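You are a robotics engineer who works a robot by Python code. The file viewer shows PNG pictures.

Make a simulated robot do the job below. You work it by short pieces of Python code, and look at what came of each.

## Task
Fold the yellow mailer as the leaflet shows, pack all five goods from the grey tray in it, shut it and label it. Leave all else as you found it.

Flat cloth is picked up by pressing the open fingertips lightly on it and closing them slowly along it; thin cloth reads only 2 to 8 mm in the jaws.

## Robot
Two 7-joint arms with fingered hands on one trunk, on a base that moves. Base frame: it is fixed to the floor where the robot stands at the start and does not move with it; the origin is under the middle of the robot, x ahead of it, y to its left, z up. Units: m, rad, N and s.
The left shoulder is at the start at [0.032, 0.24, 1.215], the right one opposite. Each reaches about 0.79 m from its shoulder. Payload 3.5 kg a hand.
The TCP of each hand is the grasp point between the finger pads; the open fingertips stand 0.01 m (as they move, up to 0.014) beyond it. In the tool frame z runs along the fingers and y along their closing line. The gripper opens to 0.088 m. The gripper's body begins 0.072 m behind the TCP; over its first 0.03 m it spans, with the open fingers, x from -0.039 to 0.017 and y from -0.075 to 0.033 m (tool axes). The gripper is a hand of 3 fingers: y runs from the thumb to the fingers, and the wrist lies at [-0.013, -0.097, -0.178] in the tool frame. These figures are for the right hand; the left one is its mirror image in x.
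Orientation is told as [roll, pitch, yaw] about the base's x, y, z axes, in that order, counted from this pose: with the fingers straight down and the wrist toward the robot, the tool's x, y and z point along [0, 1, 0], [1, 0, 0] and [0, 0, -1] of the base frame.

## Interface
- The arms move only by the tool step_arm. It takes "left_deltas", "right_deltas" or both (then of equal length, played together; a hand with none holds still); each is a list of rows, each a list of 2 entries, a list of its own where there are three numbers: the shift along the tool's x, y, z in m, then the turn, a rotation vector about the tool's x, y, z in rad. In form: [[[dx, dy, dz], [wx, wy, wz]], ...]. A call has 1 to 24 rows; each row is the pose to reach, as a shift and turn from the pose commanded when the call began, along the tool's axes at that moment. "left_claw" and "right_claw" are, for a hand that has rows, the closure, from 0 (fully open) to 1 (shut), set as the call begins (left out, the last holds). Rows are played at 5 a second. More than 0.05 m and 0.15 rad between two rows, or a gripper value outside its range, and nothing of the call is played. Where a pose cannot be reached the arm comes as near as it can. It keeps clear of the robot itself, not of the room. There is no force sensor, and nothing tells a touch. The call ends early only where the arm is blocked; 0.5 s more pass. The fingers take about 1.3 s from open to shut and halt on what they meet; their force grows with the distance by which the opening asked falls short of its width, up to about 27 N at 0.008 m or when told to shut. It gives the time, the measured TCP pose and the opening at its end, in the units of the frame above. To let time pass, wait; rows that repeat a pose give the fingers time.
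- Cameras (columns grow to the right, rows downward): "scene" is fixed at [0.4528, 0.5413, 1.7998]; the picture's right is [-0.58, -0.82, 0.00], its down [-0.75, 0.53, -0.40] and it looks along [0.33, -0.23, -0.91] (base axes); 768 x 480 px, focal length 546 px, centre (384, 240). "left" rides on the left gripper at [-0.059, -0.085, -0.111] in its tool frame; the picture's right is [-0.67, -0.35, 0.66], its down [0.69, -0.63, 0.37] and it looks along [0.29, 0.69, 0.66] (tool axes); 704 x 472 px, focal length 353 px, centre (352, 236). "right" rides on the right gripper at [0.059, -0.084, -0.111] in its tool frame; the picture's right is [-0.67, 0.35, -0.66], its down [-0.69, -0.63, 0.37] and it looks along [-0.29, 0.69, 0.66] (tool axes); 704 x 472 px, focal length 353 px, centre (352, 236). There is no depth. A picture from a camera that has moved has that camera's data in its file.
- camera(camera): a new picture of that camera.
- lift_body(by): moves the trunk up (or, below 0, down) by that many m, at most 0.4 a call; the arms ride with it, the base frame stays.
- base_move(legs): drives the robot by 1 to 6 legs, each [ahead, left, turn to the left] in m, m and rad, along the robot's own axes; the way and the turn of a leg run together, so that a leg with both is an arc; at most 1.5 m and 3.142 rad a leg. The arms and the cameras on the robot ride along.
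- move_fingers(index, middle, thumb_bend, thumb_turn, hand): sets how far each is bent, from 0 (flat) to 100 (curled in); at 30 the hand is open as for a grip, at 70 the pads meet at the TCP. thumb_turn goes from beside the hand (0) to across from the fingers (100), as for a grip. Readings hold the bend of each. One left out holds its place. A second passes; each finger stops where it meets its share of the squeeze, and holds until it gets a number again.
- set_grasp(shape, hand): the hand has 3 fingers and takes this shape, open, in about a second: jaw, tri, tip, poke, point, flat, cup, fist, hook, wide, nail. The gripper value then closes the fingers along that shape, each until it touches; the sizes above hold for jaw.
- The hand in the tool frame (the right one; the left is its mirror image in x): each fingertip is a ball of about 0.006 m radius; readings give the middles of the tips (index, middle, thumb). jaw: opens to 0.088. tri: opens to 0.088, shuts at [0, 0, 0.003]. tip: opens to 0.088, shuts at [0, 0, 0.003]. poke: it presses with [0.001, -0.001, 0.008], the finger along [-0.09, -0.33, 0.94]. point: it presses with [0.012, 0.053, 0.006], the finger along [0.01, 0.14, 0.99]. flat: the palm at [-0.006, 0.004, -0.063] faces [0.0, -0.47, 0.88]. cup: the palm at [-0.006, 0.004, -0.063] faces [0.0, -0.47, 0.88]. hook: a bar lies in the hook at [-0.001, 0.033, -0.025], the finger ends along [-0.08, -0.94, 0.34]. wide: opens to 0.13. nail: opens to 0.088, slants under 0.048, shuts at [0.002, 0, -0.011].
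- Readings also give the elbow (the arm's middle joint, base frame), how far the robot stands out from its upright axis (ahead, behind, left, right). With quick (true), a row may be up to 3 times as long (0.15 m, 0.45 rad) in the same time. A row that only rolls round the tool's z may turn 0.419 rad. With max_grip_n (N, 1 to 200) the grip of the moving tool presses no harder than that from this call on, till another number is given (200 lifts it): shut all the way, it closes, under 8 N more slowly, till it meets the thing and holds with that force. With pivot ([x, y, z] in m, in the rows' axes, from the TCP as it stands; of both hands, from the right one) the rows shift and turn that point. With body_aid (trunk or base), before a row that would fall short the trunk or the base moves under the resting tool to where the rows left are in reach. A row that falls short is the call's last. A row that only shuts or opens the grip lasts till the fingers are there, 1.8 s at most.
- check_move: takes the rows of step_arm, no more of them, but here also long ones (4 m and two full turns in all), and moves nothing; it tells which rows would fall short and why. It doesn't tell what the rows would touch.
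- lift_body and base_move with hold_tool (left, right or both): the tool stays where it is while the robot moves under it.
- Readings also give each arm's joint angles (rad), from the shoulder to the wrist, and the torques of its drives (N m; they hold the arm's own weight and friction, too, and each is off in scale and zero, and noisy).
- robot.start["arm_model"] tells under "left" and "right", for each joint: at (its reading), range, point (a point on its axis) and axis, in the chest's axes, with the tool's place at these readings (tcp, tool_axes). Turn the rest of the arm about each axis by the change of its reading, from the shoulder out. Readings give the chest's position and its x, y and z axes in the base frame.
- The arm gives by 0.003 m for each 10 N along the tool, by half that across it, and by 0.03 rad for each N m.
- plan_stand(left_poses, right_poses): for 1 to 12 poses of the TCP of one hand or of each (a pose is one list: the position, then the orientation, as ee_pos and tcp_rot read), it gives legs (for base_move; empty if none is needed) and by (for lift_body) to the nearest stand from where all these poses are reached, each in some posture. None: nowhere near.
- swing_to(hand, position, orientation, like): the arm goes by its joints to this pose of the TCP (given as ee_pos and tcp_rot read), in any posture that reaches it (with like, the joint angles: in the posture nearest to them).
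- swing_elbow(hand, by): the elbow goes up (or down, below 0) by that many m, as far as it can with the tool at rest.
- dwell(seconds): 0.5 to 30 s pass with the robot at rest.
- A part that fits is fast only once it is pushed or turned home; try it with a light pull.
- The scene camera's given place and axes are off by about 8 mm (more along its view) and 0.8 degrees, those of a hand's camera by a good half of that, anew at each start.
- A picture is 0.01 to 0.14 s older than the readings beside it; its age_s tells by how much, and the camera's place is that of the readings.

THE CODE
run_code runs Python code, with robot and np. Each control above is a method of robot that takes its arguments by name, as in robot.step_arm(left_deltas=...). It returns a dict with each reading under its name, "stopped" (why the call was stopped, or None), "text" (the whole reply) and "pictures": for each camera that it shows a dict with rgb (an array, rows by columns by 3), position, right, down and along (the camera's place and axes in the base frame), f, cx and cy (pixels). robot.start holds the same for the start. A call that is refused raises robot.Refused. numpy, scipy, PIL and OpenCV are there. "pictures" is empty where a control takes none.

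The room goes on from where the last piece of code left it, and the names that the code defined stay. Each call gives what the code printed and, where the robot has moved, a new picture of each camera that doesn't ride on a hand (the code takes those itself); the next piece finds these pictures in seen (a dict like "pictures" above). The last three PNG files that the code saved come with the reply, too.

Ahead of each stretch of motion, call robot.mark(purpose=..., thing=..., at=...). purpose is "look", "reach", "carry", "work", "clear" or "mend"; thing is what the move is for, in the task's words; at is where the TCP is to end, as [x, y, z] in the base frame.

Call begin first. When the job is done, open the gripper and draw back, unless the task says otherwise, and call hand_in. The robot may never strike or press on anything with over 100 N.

Request:
begin()

```text
The code runs in /workdir/runs/start0.
time_s: 0.0
left_ee_pos: [0.3603, 0.1846, 0.9259]
left_tcp_rot: [0.0, 0.003, 0.0]
left_finger_gap: 0.0876
left_shape: jaw
left_bend: [30.0, 30.0, 30.0, 97.0]
left_fingertips: [[-0.0047, 0.0495, 0.0017], [0.0097, 0.05, 0.0033], [-0.0002, -0.0503, 0.0005]]
left_joint angles: [0.03, -0.127, -0.124, 2.433, 0.578, -2.176, 0.752]
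left_joint torques: [4.24, -1.86, -0.96, 3.81, 0.04, 0.26, 0.0]
left_elbow: [0.0447, 0.1998, 0.9172]
right_ee_pos: [0.4696, -0.111, 0.9568]
right_tcp_rot: [0.0, 0.002, 0.002]
right_finger_gap: 0.0874
right_shape: jaw
right_bend: [30.0, 30.0, 30.0, 97.0]
right_fingertips: [[0.0051, 0.0494, 0.0024], [-0.0096, 0.0495, 0.0029], [-0.0005, -0.0496, 0.0015]]
right_joint angles: [0.457, -0.075, -0.197, 2.023, 0.593, -2.215, 1.037]
right_joint torques: [9.88, -2.37, -0.44, 3.31, -0.08, 0.18, 0.08]
right_elbow: [0.1689, -0.1972, 0.9455]
trunk travel left (down, up): [-0.292, 0.162]
robot x, y, heading: [0.0025, -0.0016, 0.002]
stands out: [0.534, 0.23, 0.3, 0.304]
chest position: [-0.0065, -0.0001, 1.2176]
chest axes: [[0.9973, 0.0, -0.073], [0.0, 1.0, -0.0001], [0.073, 0.0001, 0.9973]]
at 0 s; pictures: scene
```

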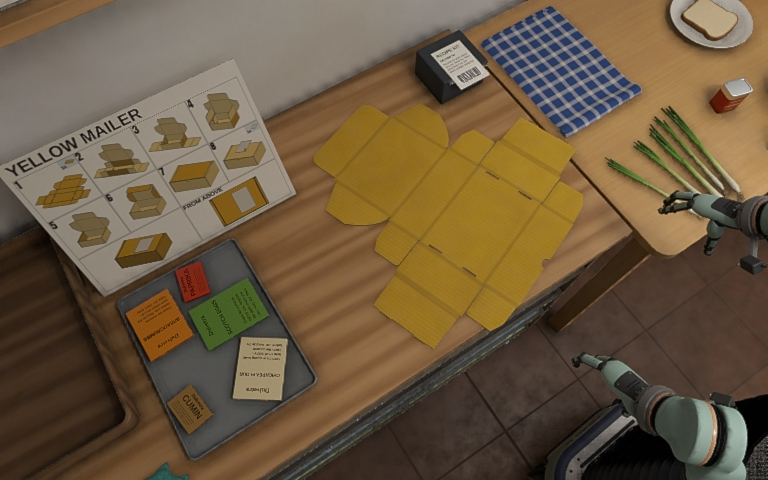

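```python
import numpy as np, cv2, json
from PIL import Image
s=robot.start
print(s.keys())
print(s['text'])
print(json.dumps(s['arm_model'],default=lambda o:np.array(o).tolist()))
p=s['pictures']['scene']
print({k:v for k,v in p.items() if k!='rgb'})
im=Image.fromarray(p['rgb'])
im.crop((0,40,310,310)).resize((1550,1350),Image.LANCZOS).save('leaf.png')
im.crop((300,20,610,360)).resize((1240,1360),Image.LANCZOS).save('box.png')
im.crop((100,220,330,470)).resize((1150,1250),Image.LANCZOS).save('tray.png')
```

```text
dict_keys(['stopped', 'text', 'time_s', 'left_ee_pos', 'left_tcp_rot', 'left_finger_gap', 'left_shape', 'left_bend', 'left_fingertips', 'left_joint angles', 'left_joint torques', 'left_elbow', 'right_ee_pos', 'right_tcp_rot', 'right_finger_gap', 'right_shape', 'right_bend', 'right_fingertips', 'right_joint angles', 'right_joint torques', 'right_elbow', 'trunk travel left (down, up)', 'robot x, y, heading', 'stands out', 'chest position', 'chest axes', 'pictures', 'arm_model'])
time_s: 0.0
left_ee_pos: [0.3603, 0.1846, 0.9259]
left_tcp_rot: [0.0, 0.003, 0.0]
left_finger_gap: 0.0876
left_shape: jaw
left_bend: [30.0, 30.0, 30.0, 97.0]
left_fingertips: [[-0.0047, 0.0495, 0.0017], [0.0097, 0.05, 0.0033], [-0.0002, -0.0503, 0.0005]]
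left_joint angles: [0.03, -0.127, -0.124, 2.433, 0.578, -2.176, 0.752]
left_joint torques: [4.24, -1.86, -0.96, 3.81, 0.04, 0.26, 0.0]
left_elbow: [0.0447, 0.1998, 0.9172]
right_ee_pos: [0.4696, -0.111, 0.9568]
right_tcp_rot: [0.0, 0.002, 0.002]
right_finger_gap: 0.0874
right_shape: jaw
right_bend: [30.0, 30.0, 30.0, 97.0]
right_fingertips: [[0.0051, 0.0494, 0.0024], [-0.0096, 0.0495, 0.0029], [-0.0005, -0.0496, 0.0015]]
right_joint angles: [0.457, -0.075, -0.197, 2.023, 0.593, -2.215, 1.037]
right_joint torques: [9.88, -2.37, -0.44, 3.31, -0.08, 0.18, 0.08]
right_elbow: [0.1689, -0.1972, 0.9455]
trunk travel left (down, up): [-0.292, 0.162]
robot x, y, heading: [0.0025, -0.0016, 0.002]
stands out: [0.534, 0.23, 0.3, 0.304]
chest position: [-0.0065, -0.0001, 1.2176]
chest axes: [[0.9973, 0.0, -0.073], [0.0, 1.0, -0.0001], [0.073, 0.0001, 0.9973]]
{"left": {"at": [0.02932, -0.12654, -0.12357, 2.43229, 0.57823, -2.17712, 0.75189], "range": [[-1.15192, 2.96706], [-0.40143, 2.56563], [-2.56563, 2.56563], [0.03491, 2.51327], [-2.86234, 2.86234], [-2.86234, 2.86234], [-3.00197, 3.00197]], "point": [[0.038, 0.1728, 0.0011], [0.0386, 0.2402, 0.0011], [0.0411, 0.2288, -0.0885], [0.0757, 0.1984, -0.2962], [0.155, 0.1942, -0.2423], [0.2762, 0.1962, -0.0904], [0.3124, 0.1962, -0.1317]], "axis": [[0.0005, -0.9553, -0.2957], [0.9995, -0.0087, 0.0297], [-0.0283, 0.1262, 0.9916], [-0.1354, -0.9833, 0.1213], [-0.6235, -0.0105, -0.7817], [-0.7744, -0.6325, -0.0136], [-0.6589, -0.0001, 0.7522]], "slides": [false, false, false, false, false, false, false], "tcp": [0.3859, 0.1836, -0.2606], "tool_axes": [[0.0, 1.0, 0.0002], [0.9973, 0.0, 0.0735], [0.0735, 0.0002, -0.9973]]}, "right": {"at": [0.4564, -0.07575, -0.1967, 2.02371, 0.59359, -2.21517, 1.03655], "range": [[-1.15192, 2.96706], [-0.40143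, 2.56563], [-2.56563, 2.56563], [0.03491, 2.51327], [-2.86234, 2.86234], [-2.86234, 2.86234], [-3.00197, 3.00197]], "point": [[0.038, -0.1732, 0.0011], [0.0468, -0.24, 0.003], [0.0839, -0.2306, -0.0788], [0.1952, -0.1994, -0.2575], [0.2698, -0.1705, -0.2047], [0.3831, -0.1233, -0.0539], [0.4193, -0.1234, -0.0953]], "axis": [[-0.0005, -0.9554, 0.2954], [-0.897, -0.1302, -0.4225], [0.4114, 0.1039, -0.9055], [0.3339, -0.9416, 0.0437], [0.5826, 0.2426, 0.7757], [0.89, -0.4414, 0.1145], [0.6586, -0.0004, -0.7525]], "slides": [false, false, false, false, false, false, false], "tcp": [0.4927, -0.1107, -0.2242], "tool_axes": [[0.0005, 1.0, -0.0001], [0.9973, -0.0005, 0.0731], [0.0731, -0.0002, -0.9973]]}}
{'position': array([0.4528, 0.5413, 1.7998]), 'right': array([-0.5789, -0.8154,  0.    ]), 'down': array([-0.7457,  0.5294, -0.4046]), 'along': array([ 0.3299, -0.2342, -0.9145]), 'f': 546.0, 'cx': 384.0, 'cy': 240.0, 'age_s': 0.104}
at 0 s; pictures: leaf.png, box.png, tray.png
```

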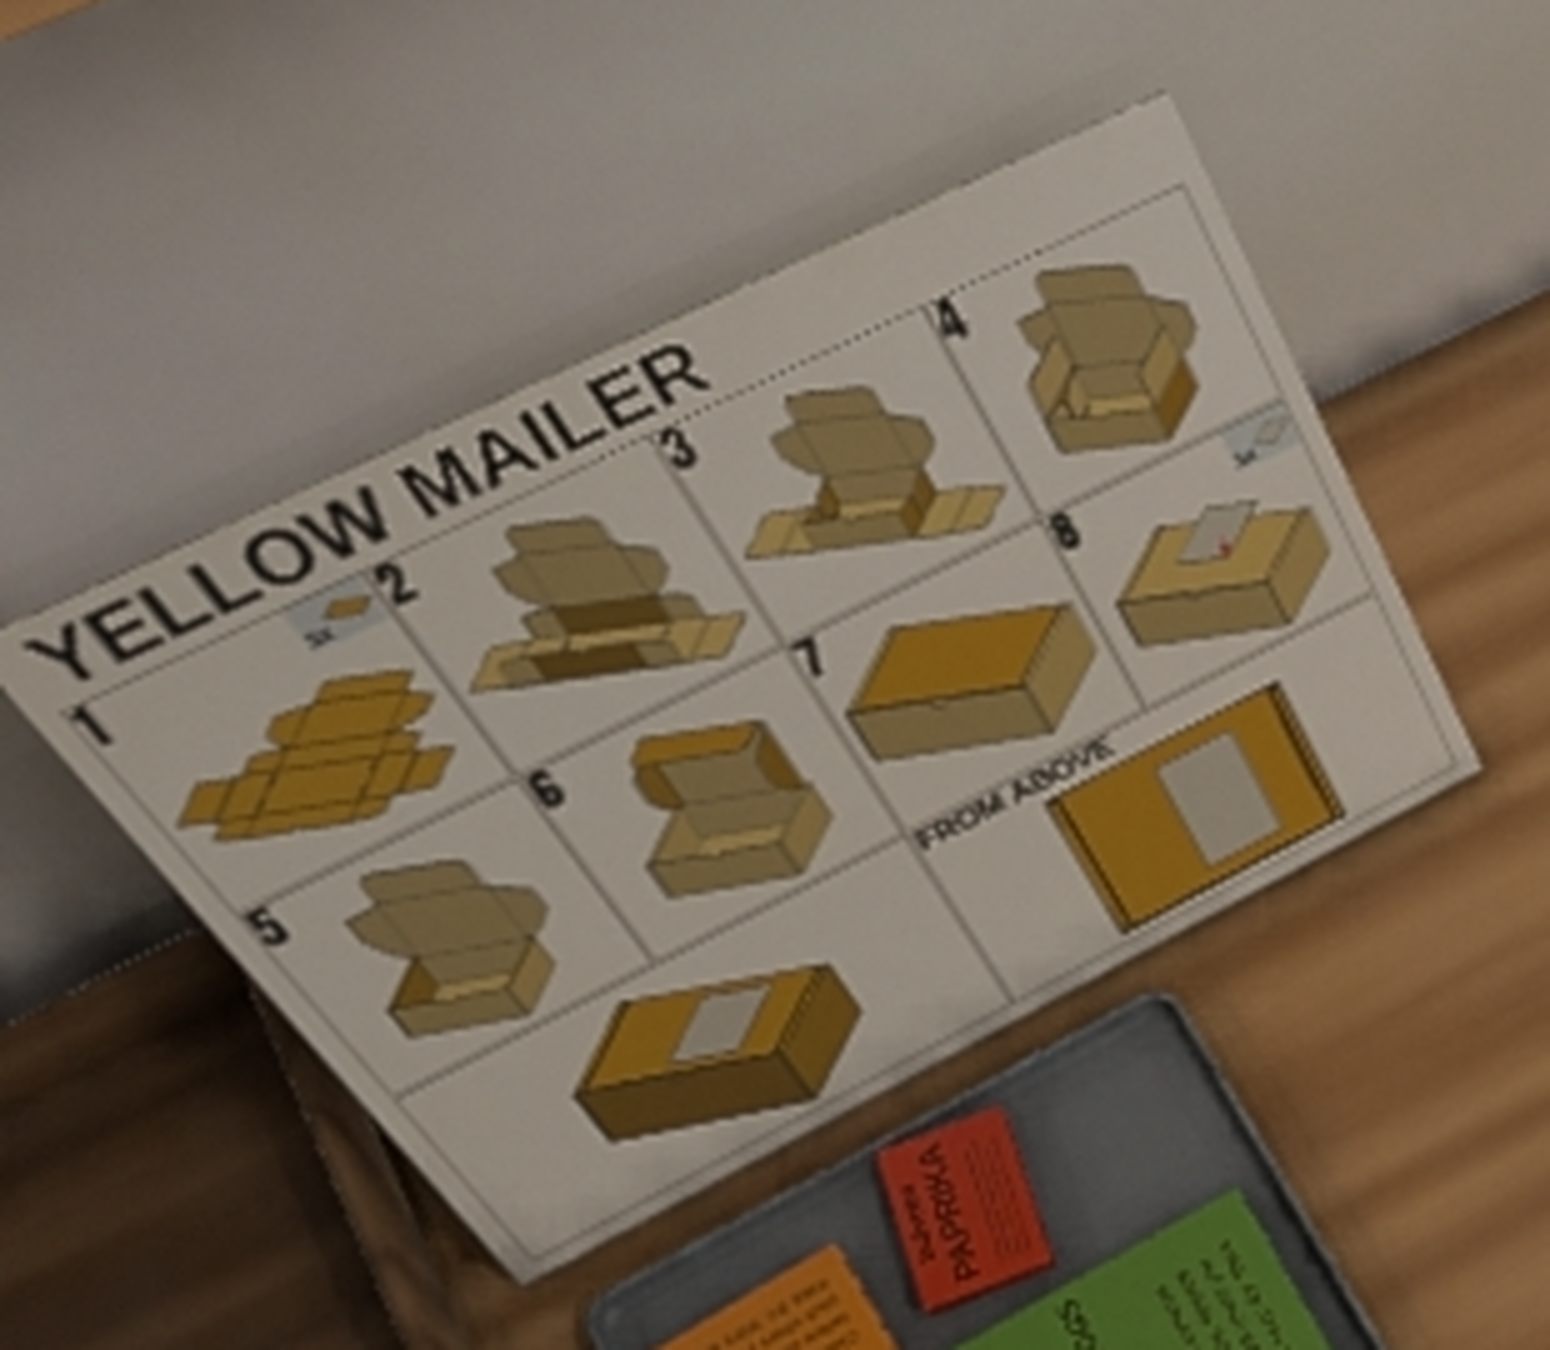

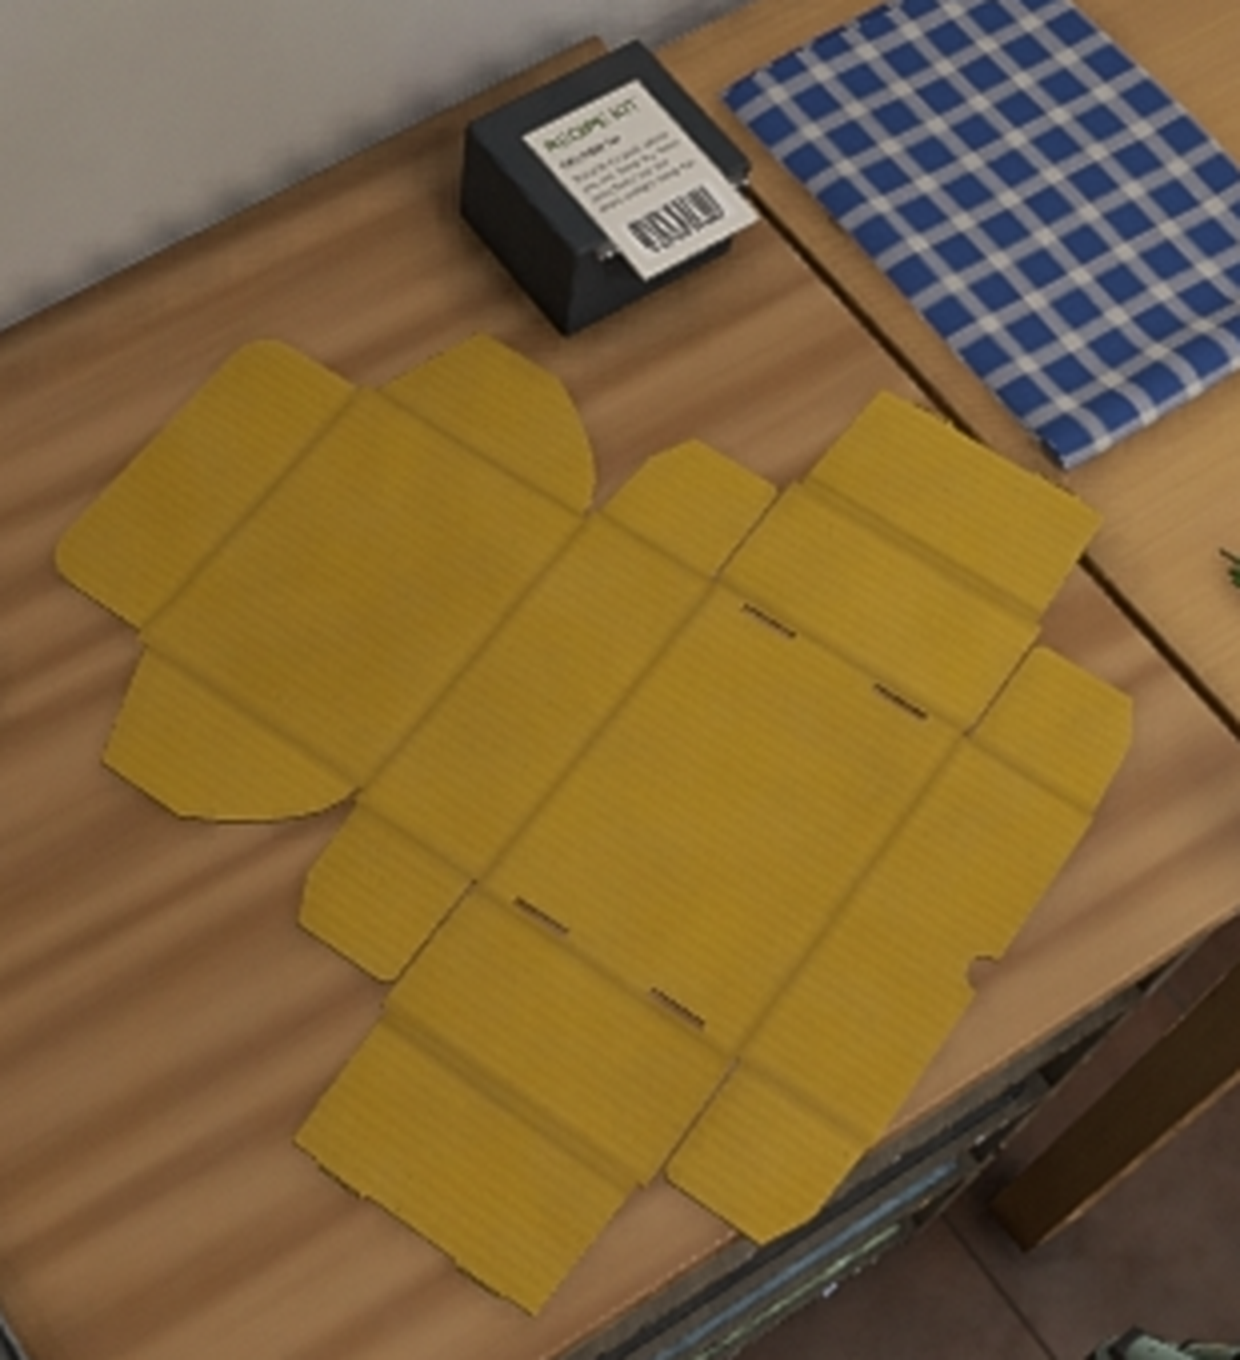

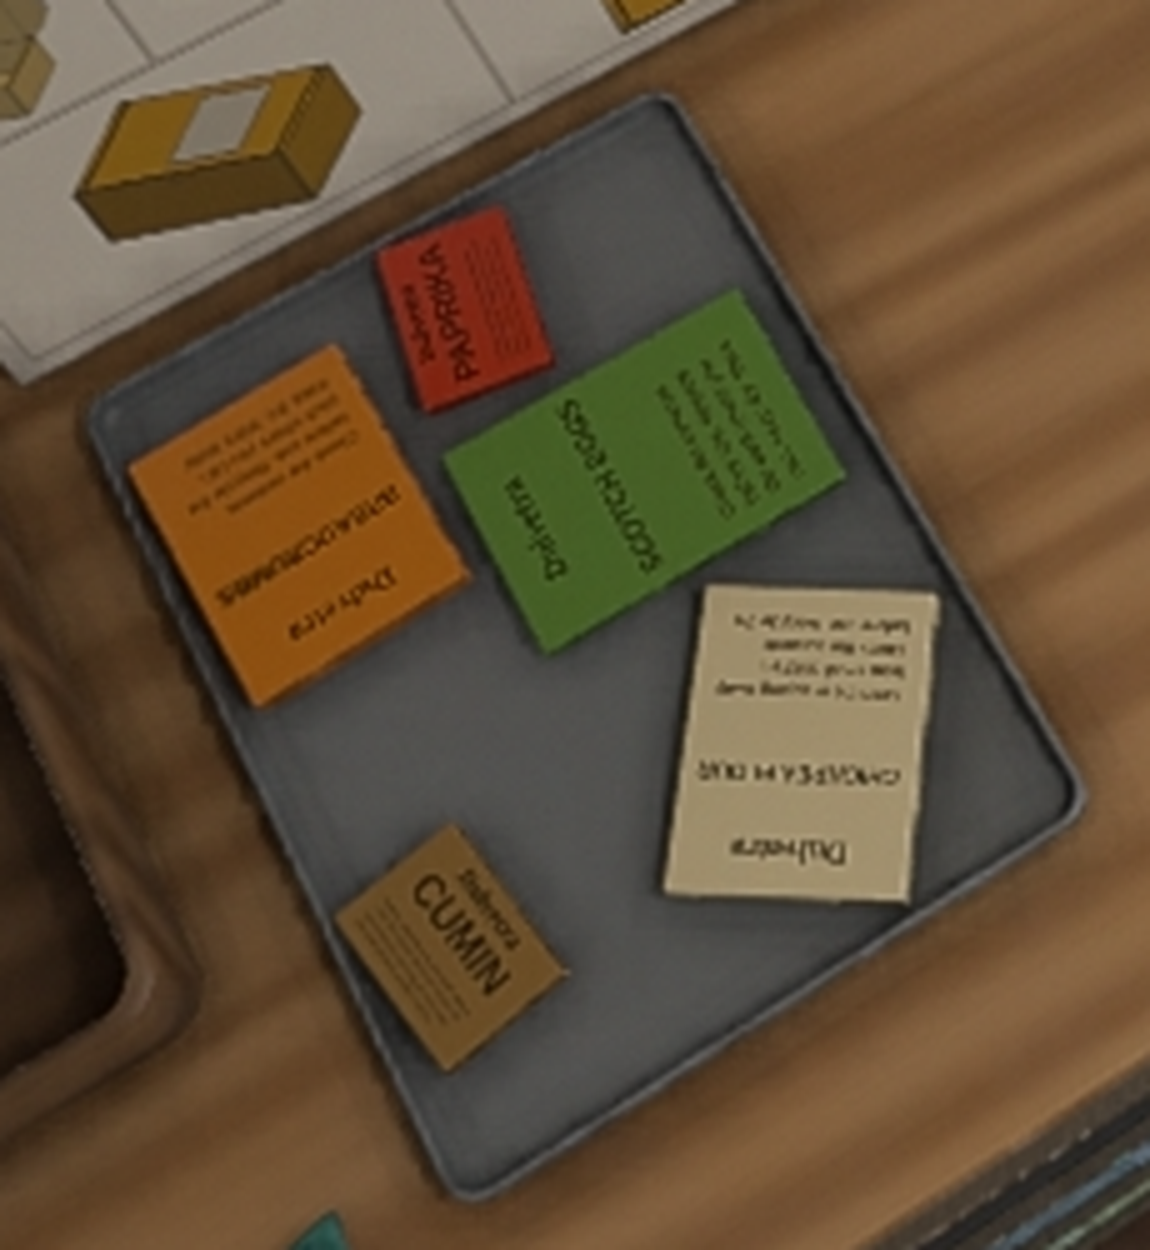

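```python
S0=s['pictures']['scene']
L0=robot.camera(camera='left'); R0=robot.camera(camera='right')
print(L0['text'])
L0=L0['pictures']['left']; R0=R0['pictures']['right']
for p in (L0,R0): print({k:v for k,v in p.items() if k!='rgb'})
Image.fromarray(L0['rgb']).resize((1408,944),Image.LANCZOS).save('l.png')
Image.fromarray(R0['rgb']).resize((1408,944),Image.LANCZOS).save('r.png')
import os; print(os.getcwd(), os.listdir('.'))
```

```text
taken
{'position': array([0.2768, 0.1247, 1.0385]), 'right': array([-0.3479, -0.6707, -0.655 ]), 'down': array([-0.6313,  0.6842, -0.3653]), 'along': array([ 0.6931,  0.2864, -0.6614]), 'f': 352.6, 'cx': 352.0, 'cy': 236.0, 'age_s': 0.032}
{'position': array([ 0.3863, -0.0494,  1.0651]), 'right': array([ 0.3497, -0.6699,  0.655 ]), 'down': array([-0.6297, -0.6858, -0.365 ]), 'along': array([ 0.6937, -0.2848, -0.6616]), 'f': 352.6, 'cx': 352.0, 'cy': 236.0, 'age_s': 0.047}
/workdir/runs/start0 ['now.json', '.link', 'r.png', 'tray.png', 'leaf.png', '.new', '.mark', '.shown', 'l.png', 'box.png', 'printed.txt', 'pics']
at 0 s; pictures: l.png, r.png
```

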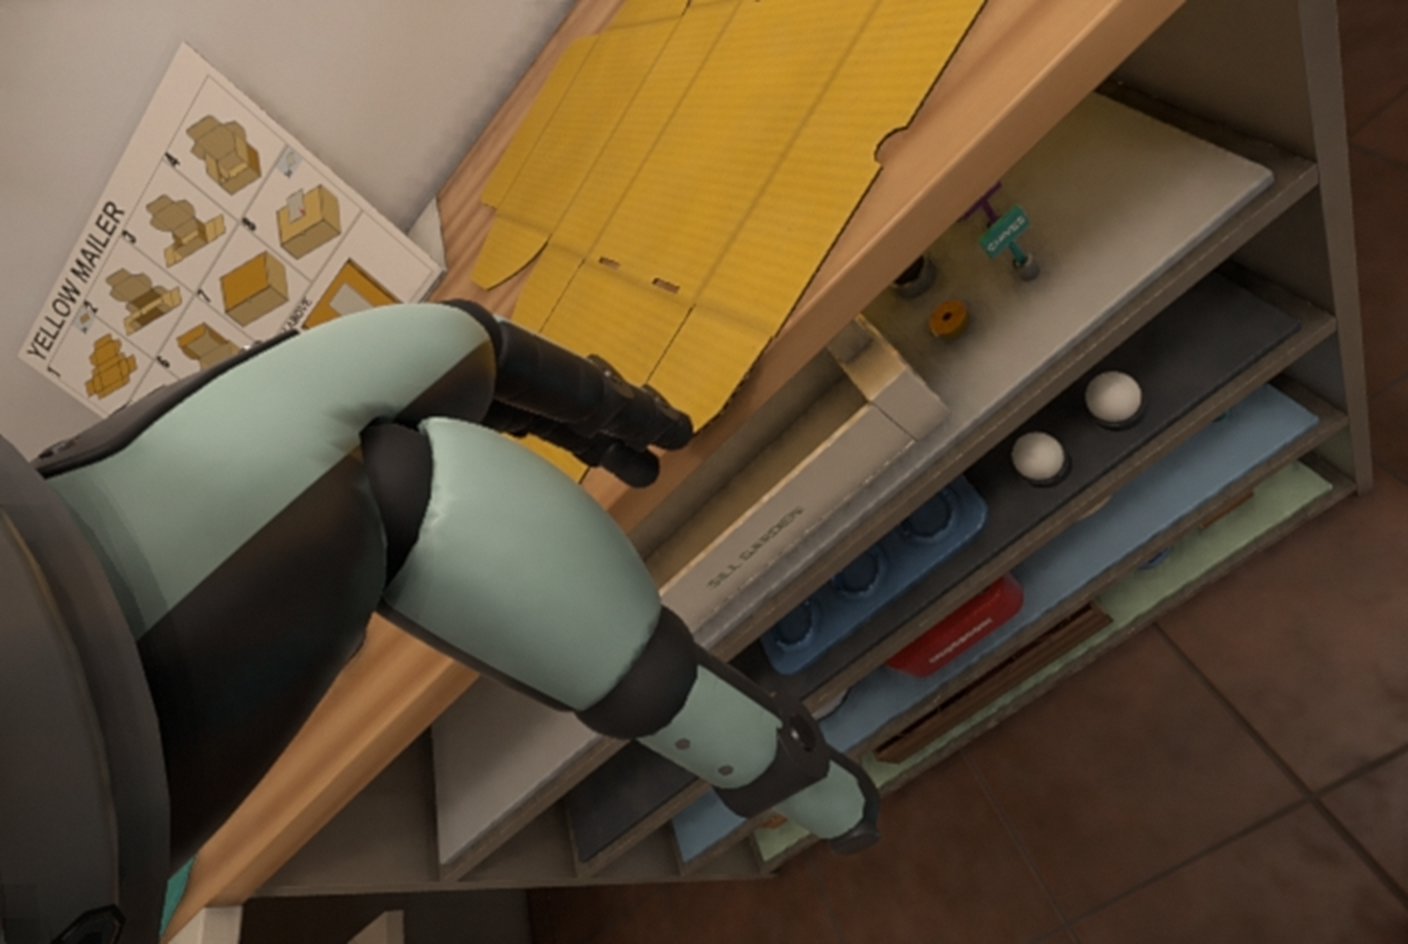

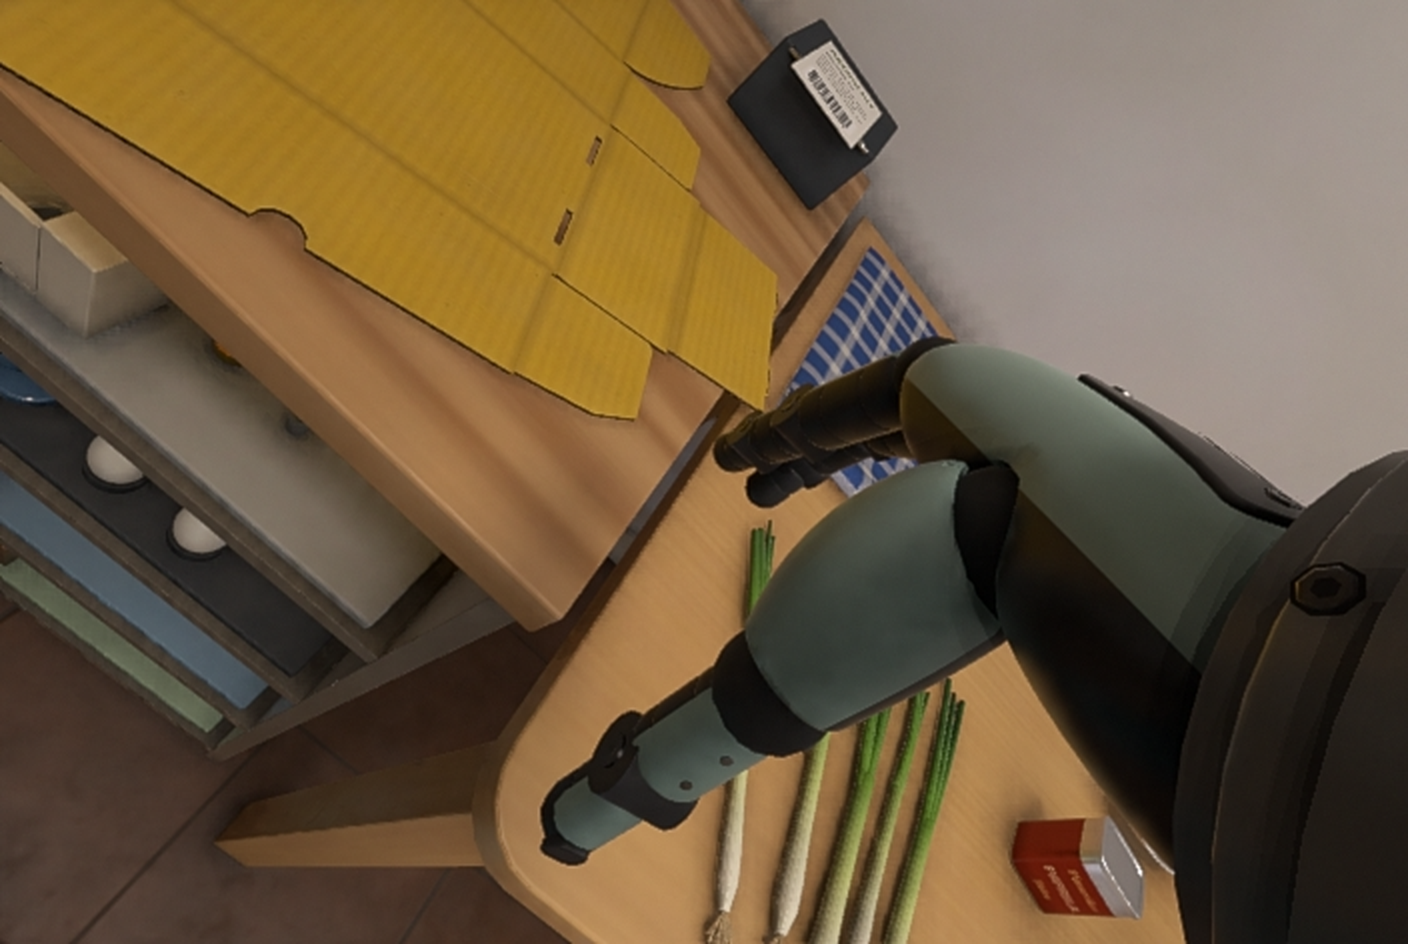

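```python
from scipy.spatial.transform import Rotation as Rot
np.set_printoptions(precision=4,suppress=True,linewidth=150)
def ray(p,u,v):
    d=np.array(p['along'])+np.array(p['right'])*(u-p['cx'])/p['f']+np.array(p['down'])*(v-p['cy'])/p['f']
    return np.array(p['position']),d/np.linalg.norm(d)
def onz(p,u,v,z):
    o,d=ray(p,u,v); return o+d*(z-o[2])/d[2]
def proj(p,X):
    X=np.asarray(X,float)-p['position']; z=X@p['along']
    return np.stack([p['cx']+p['f']*(X@p['right'])/z,p['cy']+p['f']*(X@p['down'])/z],-1)
def tri(*obs):
    A=np.zeros((3,3));b=np.zeros(3)
    rs=[ray(*o) for o in obs]
    for o,d in rs:
        M=np.eye(3)-np.outer(d,d);A+=M;b+=M@o
    X=np.linalg.solve(A,b)
    return X,[round(float(np.linalg.norm(np.cross(X-o,d))),4) for o,d in rs]
sb=lambda u,v:(S0,300+u/4,20+v/4)
r2=lambda u,v:(R0,u/2,v/2)
l2=lambda u,v:(L0,u/2,v/2)
print(tri(sb(769,620),r2(594,150)))
print(tri(sb(900,700),r2(563,227)))
print(tri(sb(966,737),r2(553,273)))
print(tri(sb(541,915),l2(609,262)))
print(tri(sb(678,1007),l2(665,285)))
print(tri(sb(1000,960),r2(305,250),l2(907,128)))
print(tri(sb(975,990),r2(249,213),l2(878,165)))
print(tri(r2(305,250),l2(907,128)))
print(tri(r2(249,213),l2(878,165)))
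print('label',tri(sb(646,281),r2(791,66)),tri(sb(761,218),r2(852,148)),tri(sb(523,133),r2(833,40)),tri(sb(639,79),r2(881,112)))
```

```text
(array([0.8046, 0.0101, 0.796 ]), [0.0005, 0.0005])
(array([ 0.7279, -0.0145,  0.7958]), [0.0007, 0.0007])
(array([ 0.6924, -0.029 ,  0.796 ]), [0.0005, 0.0005])
(array([0.7383, 0.2129, 0.8063]), [0.0024, 0.0024])
(array([0.6611, 0.1886, 0.8065]), [0.0021, 0.0021])
(array([0.589 , 0.0416, 0.8014]), [0.0023, 0.0029, 0.0035])
(array([0.5839, 0.0632, 0.8024]), [0.002, 0.0037, 0.004])
(array([0.5859, 0.0404, 0.8051]), [0.0027, 0.0027])
(array([0.5801, 0.0618, 0.8066]), [0.0033, 0.0033])
label (array([ 0.9788, -0.0346,  0.8653]), [0.0001, 0.0001]) (array([ 0.9753, -0.1109,  0.8664]), [0.0, 0.0]) (array([ 1.0959, -0.0414,  0.8676]), [0.0001, 0.0001]) (array([ 1.0884, -0.1158,  0.868 ]), [0.0012, 0.0012])
at 0 s; pictures: none, as the robot has not moved
```

```python
def plan(p,z,x0,x1,y0,y1,res=0.0005,grid=0.05):
    xs=np.arange(x1,x0,-res); ys=np.arange(y1,y0,-res)
    X,Y=np.meshgrid(xs,ys,indexing='ij')
    P=np.stack([X,Y,np.full_like(X,z)],-1)
    uv=proj(p,P).astype(np.float32)
    im=cv2.remap(p['rgb'],uv[...,0]-.5,uv[...,1]-.5,cv2.INTER_CUBIC)
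    im=np.ascontiguousarray(im)
    if grid:
        for x in np.arange(np.ceil(x0/grid)*grid,x1,grid):
            r=int(round((x1-x)/res)); cv2.putText(im,'%.2f'%x,(2,r-2),0,0.45,(255,255,255),1)
            for y in np.arange(np.ceil(y0/grid)*grid,y1,grid):
                c=int(round((y1-y)/res)); cv2.drawMarker(im,(c,r),(0,255,255),cv2.MARKER_CROSS,7,1)
        for y in np.arange(np.ceil(y0/grid)*grid,y1,grid):
            c=int(round((y1-y)/res)); cv2.putText(im,'%.2f'%y,(c+2,12),0,0.45,(255,255,255),1)
    return im
Image.fromarray(plan(S0,0.801,0.5,1.2,-0.25,0.45)).save('a.png')
Image.fromarray(plan(S0,0.801,0.4,1.3,-0.3,1.0,res=0.001,grid=0.1)).save('b.png')
pts=dict(bFR=(716,578),bNR=(966,737),bNL=(737,1060),bFL=(474,882),backR=(591,512),backL=(357,796),lidR=(362,386),lidL=(141,634),frontR=(1093,812),frontL=(872,1146),
 sideR1=(797,484),sideR2=(1037,632),innR1=(881,391),innR2=(1103,520),sideL1=(384,1005),sideL2=(643,1188),innL1=(295,1140),innL2=(536,1314))
W={k:onz(*sb(*v),0.801) for k,v in pts.items()}
for k in W: print(k,W[k])
```

```text
bFR [0.8394 0.0186 0.801 ]
bNR [ 0.691  -0.0257  0.801 ]
bNL [0.6237 0.1827 0.801 ]
bFL [0.7723 0.2299 0.801 ]
backR [0.9107 0.0473 0.801 ]
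backL [0.845  0.2497 0.801 ]
lidR [1.0495 0.1    0.801 ]
lidL [0.988  0.2872 0.801 ]
frontR [ 0.6216 -0.0493  0.801 ]
frontL [0.5533 0.158  0.801 ]
sideR1 [ 0.86   -0.0552  0.801 ]
sideR2 [ 0.7159 -0.0981  0.801 ]
innR1 [ 0.88  -0.133  0.801]
innR2 [ 0.7468 -0.1748  0.801 ]
sideL1 [0.7452 0.305  0.801 ]
sideL2 [0.6002 0.2595 0.801 ]
innL1 [0.7143 0.3796 0.801 ]
innL2 [0.582  0.3368 0.801 ]
at 0 s; pictures: a.png, b.png
```

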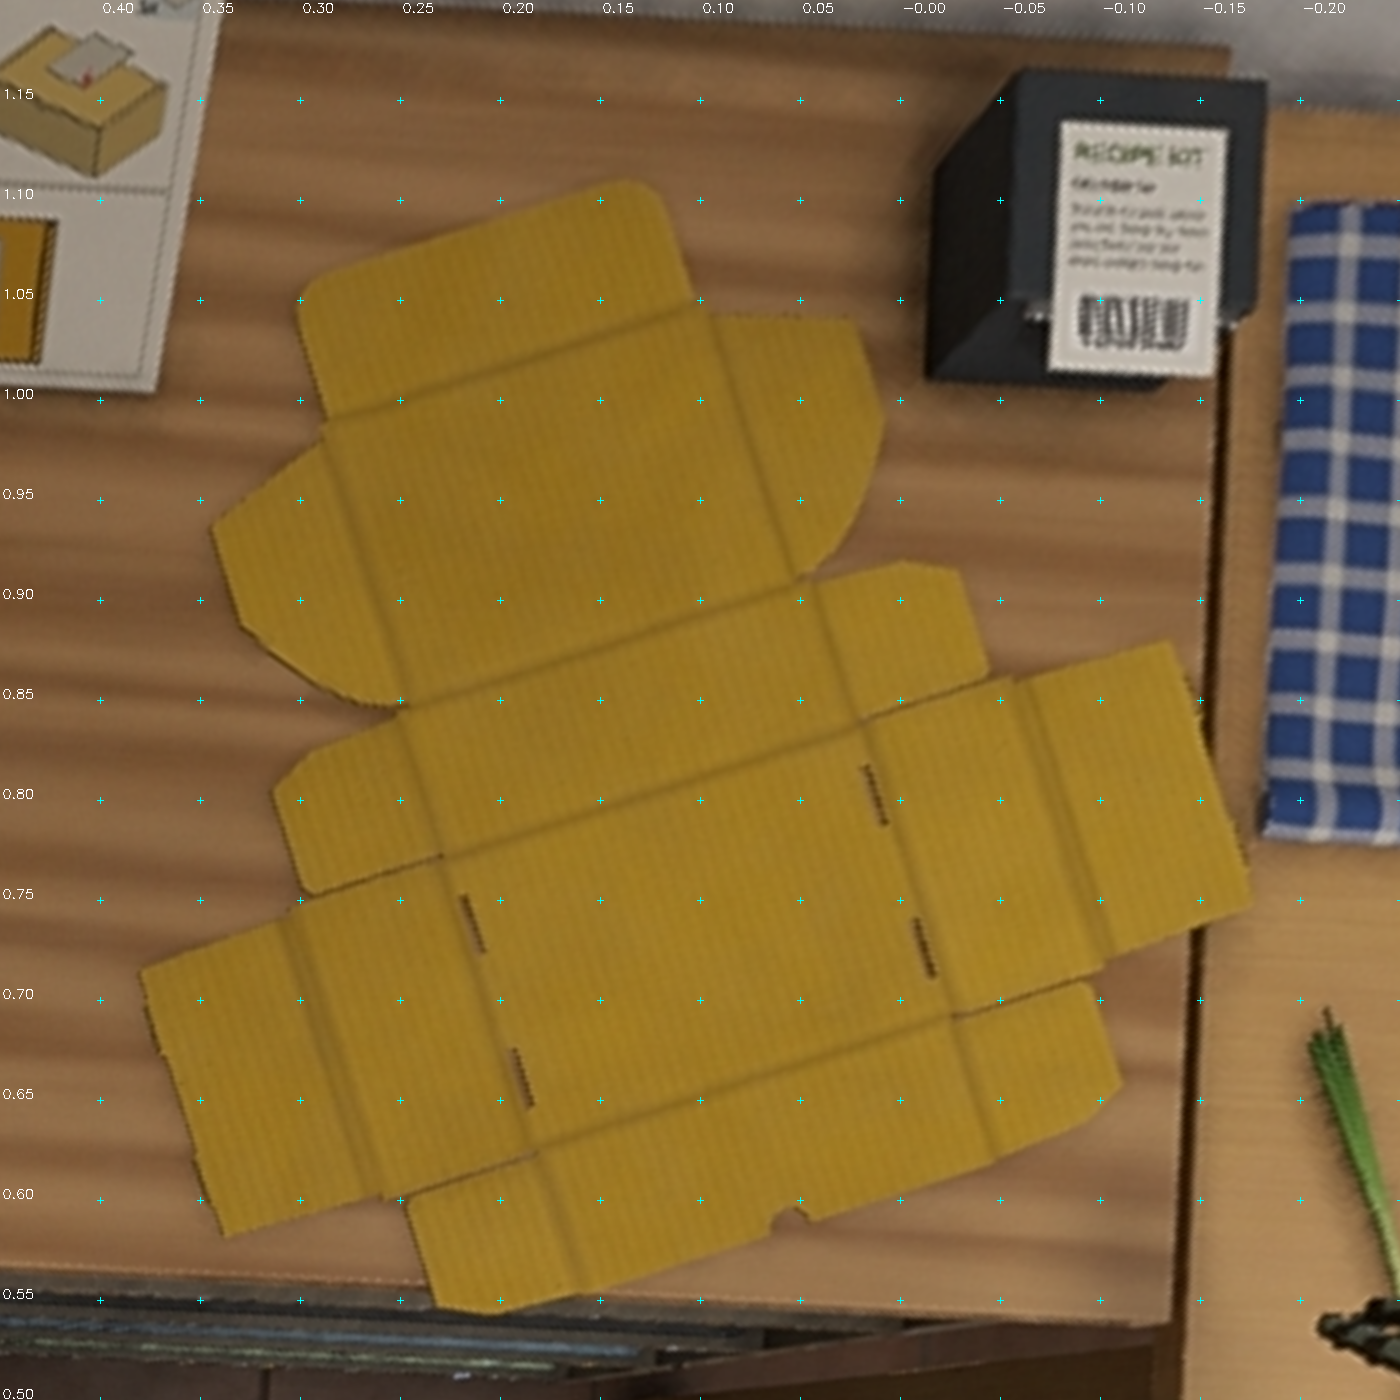

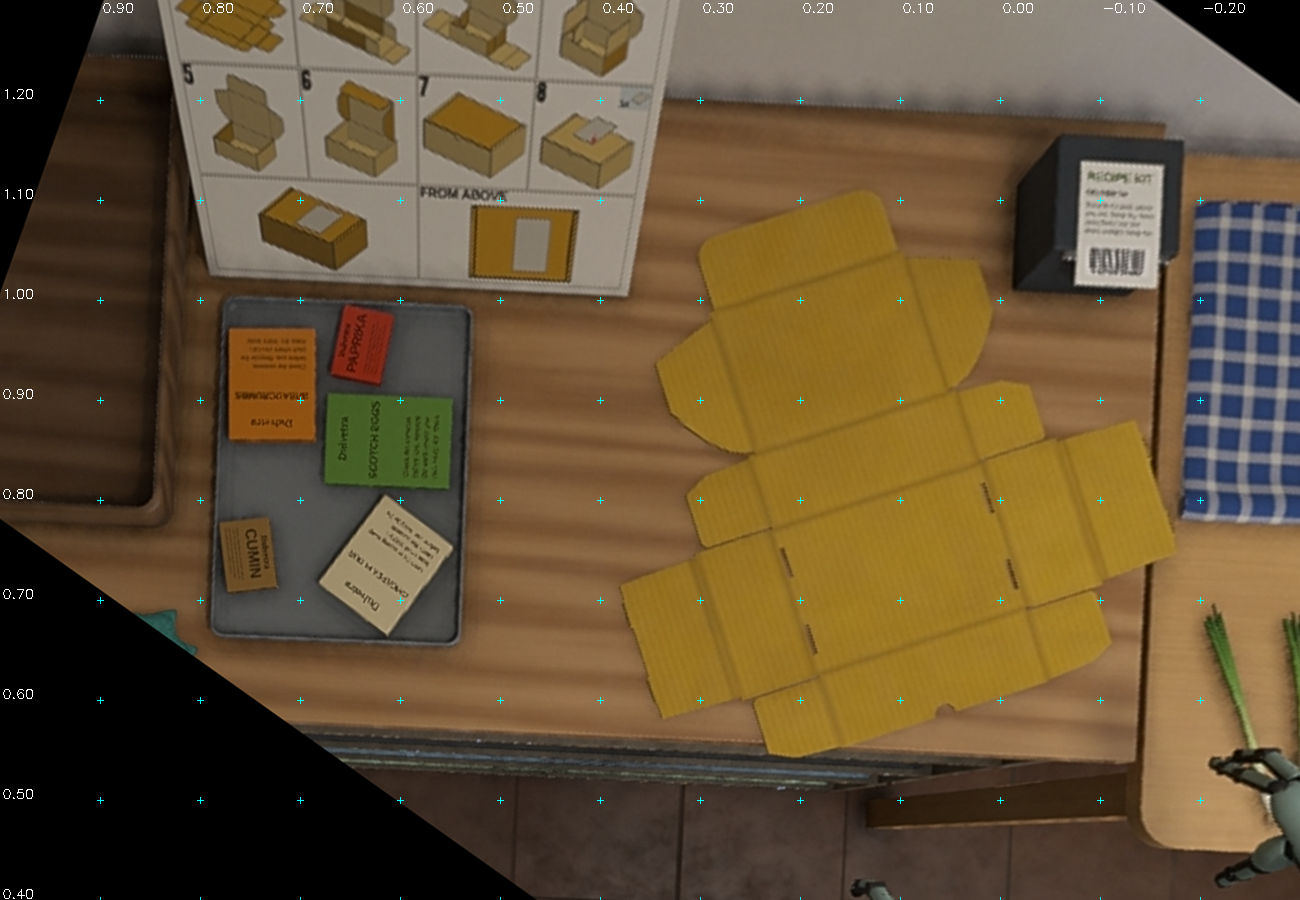

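```python
src=np.float32([[-3.5,167],[233.5,58.5],[296,193.5],[105,296.5]])
Hh=cv2.getPerspectiveTransform(src,np.float32([[0,0],[1600,0],[1600,1200],[0,1200]]))
ims=[robot.camera(camera='scene')['pictures']['scene']['rgb'].astype(np.float32) for i in range(4)]
avg=np.mean(ims,0)
w=cv2.warpPerspective(avg,Hh,(1600,1200),flags=cv2.INTER_LANCZOS4)
Image.fromarray(np.clip(w*1.4,0,255).astype(np.uint8)).save('a.png')
src=np.float32([[20,356],[184,41],[445,272]])/2
c=Image.fromarray(L0['rgb']).crop((0,0,240,240)).resize((1200,1200),Image.LANCZOS).rotate(-58)
c.save('b.png')
```

```text
at 0 s; pictures: a.png, b.png
```

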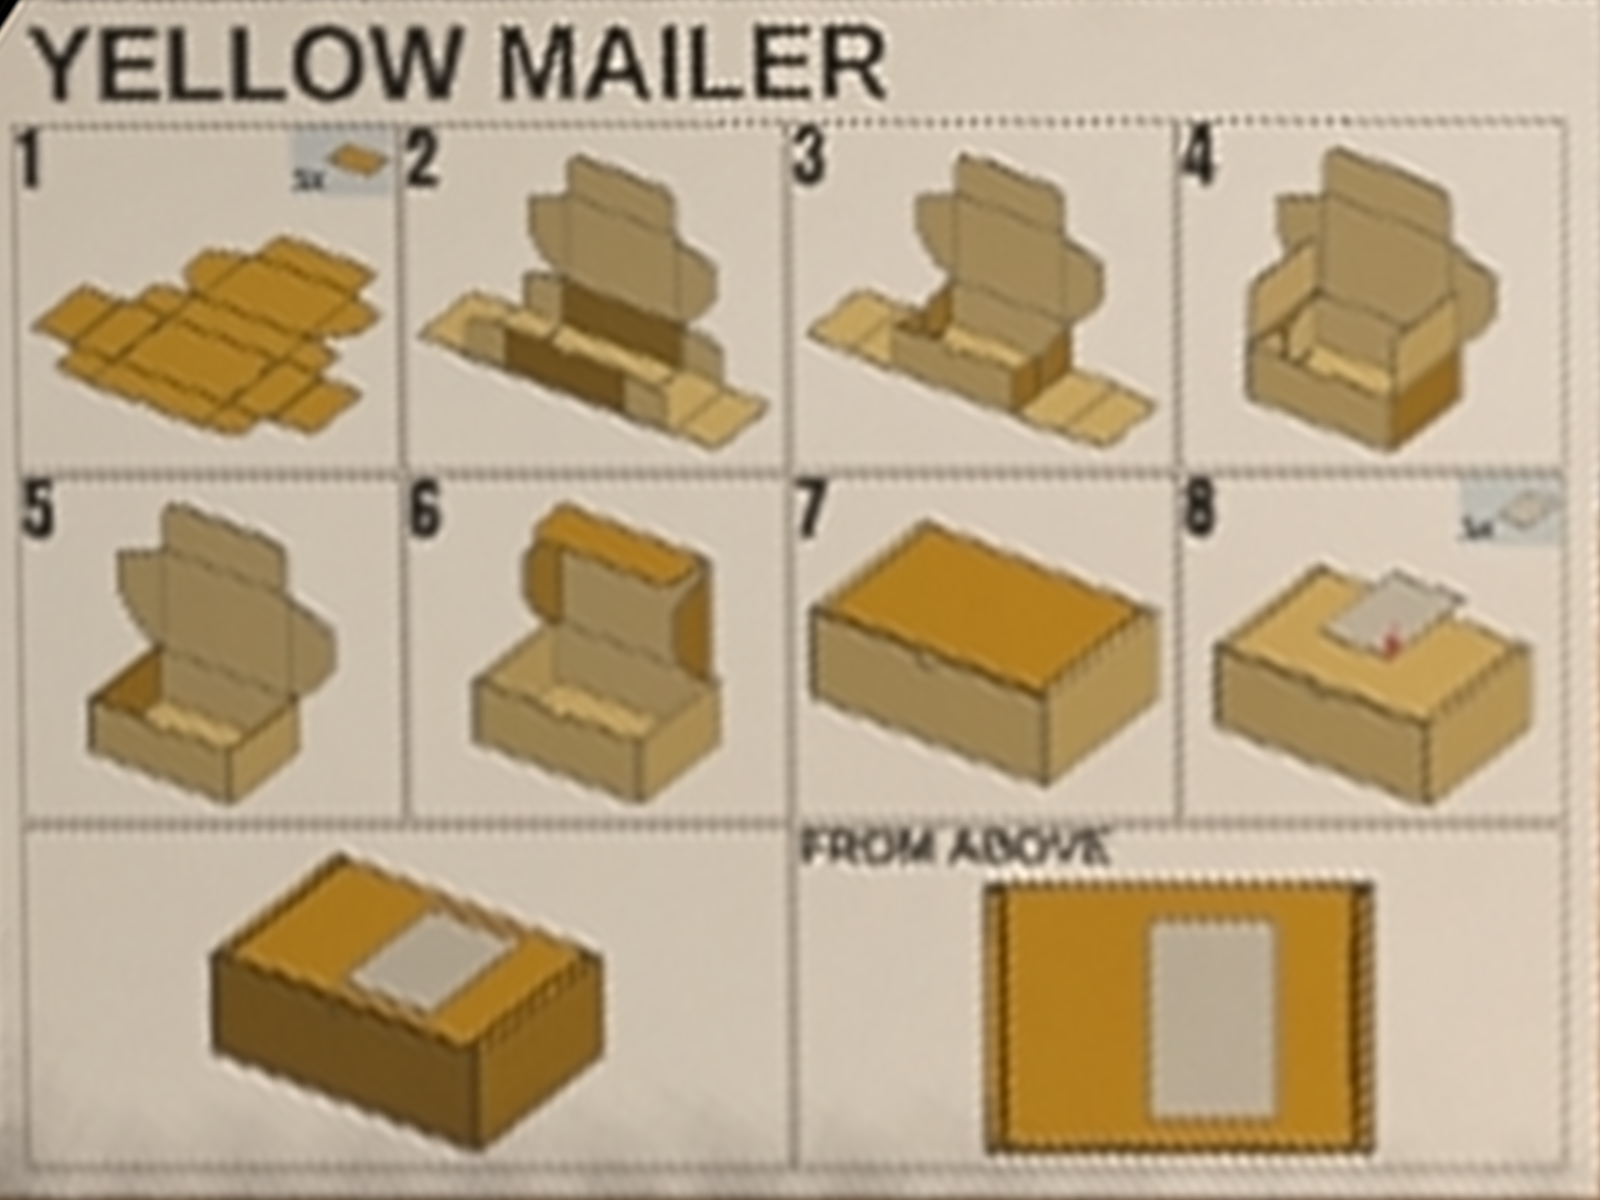

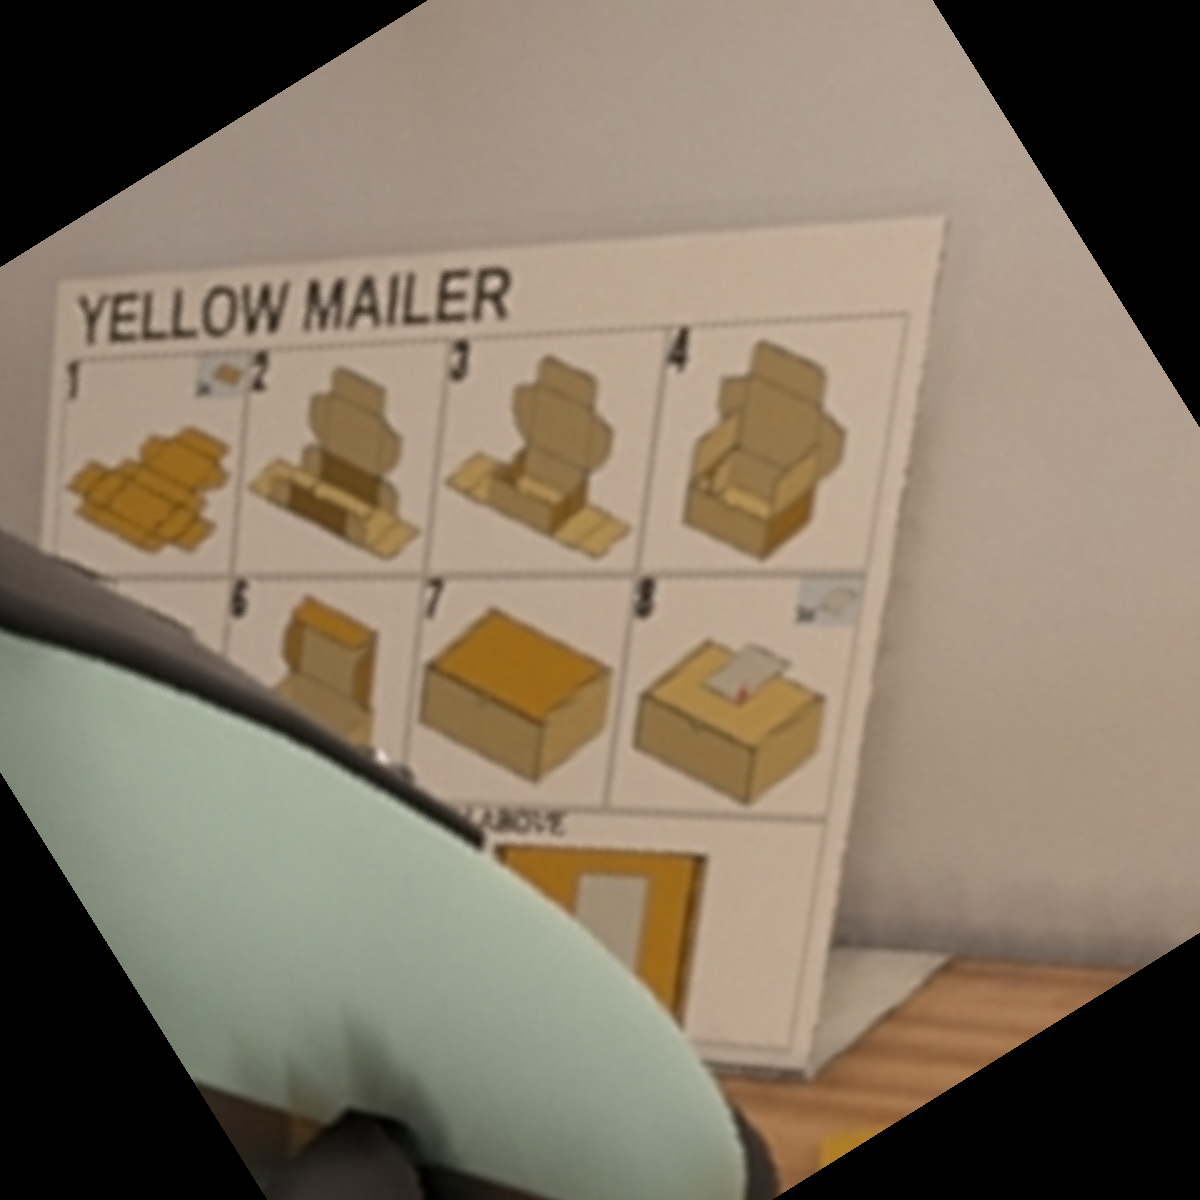

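```python
ims=[robot.camera(camera='right')['pictures']['right']['rgb'].astype(np.float32) for i in range(4)]
avg=np.mean(ims,0)
g=np.clip(255*(avg/255)**0.6,0,255).astype(np.uint8)
I=Image.fromarray(g)
A=Image.new('RGB',(1500,1400))
A.paste(I.crop((255,350,355,440)).resize((750,675),Image.LANCZOS),(0,0))
A.paste(I.crop((345,170,465,270)).resize((750,625),Image.LANCZOS),(750,0))
A.paste(I.crop((100,80,180,150)).resize((750,656),Image.LANCZOS),(0,700))
A.paste(I.crop((270,120,400,230)).resize((750,635),Image.LANCZOS),(750,700))
A.save('a.png')
Image.fromarray(S0['rgb']).crop((520,150,768,480)).resize((992,1320),Image.LANCZOS).save('b.png')
for z in (0.1,0.2,0.3): print(onz(S0,560,450,z),onz(S0,615,405,z))
print('table',tri((S0,639,89),(R0,425,248)),tri((S0,607,158),(R0,381,261)))
print('edge',onz(S0,632,235,0.8),onz(R0,281,308,0.796),onz(S0,450,29,0.8),onz(S0,262,479,0.8))
```

```text
[0.2248 0.0752 0.1   ] [ 0.2227 -0.146   0.1   ]
[0.2383 0.1026 0.2   ] [ 0.2362 -0.1055  0.2   ]
[0.2517 0.1301 0.3   ] [ 0.2497 -0.0651  0.3   ]
table (array([ 0.7565, -0.3047,  0.8354]), [0.0501, 0.0501]) (array([ 0.6983, -0.2305,  0.7758]), [0.0032, 0.0032])
edge [ 0.5338 -0.1277  0.8   ] [ 0.5397 -0.1393  0.796 ] [ 1.1756 -0.1673  0.8   ] [0.5745 0.7059 0.8   ]
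at 0 s; pictures: a.png, b.png
```

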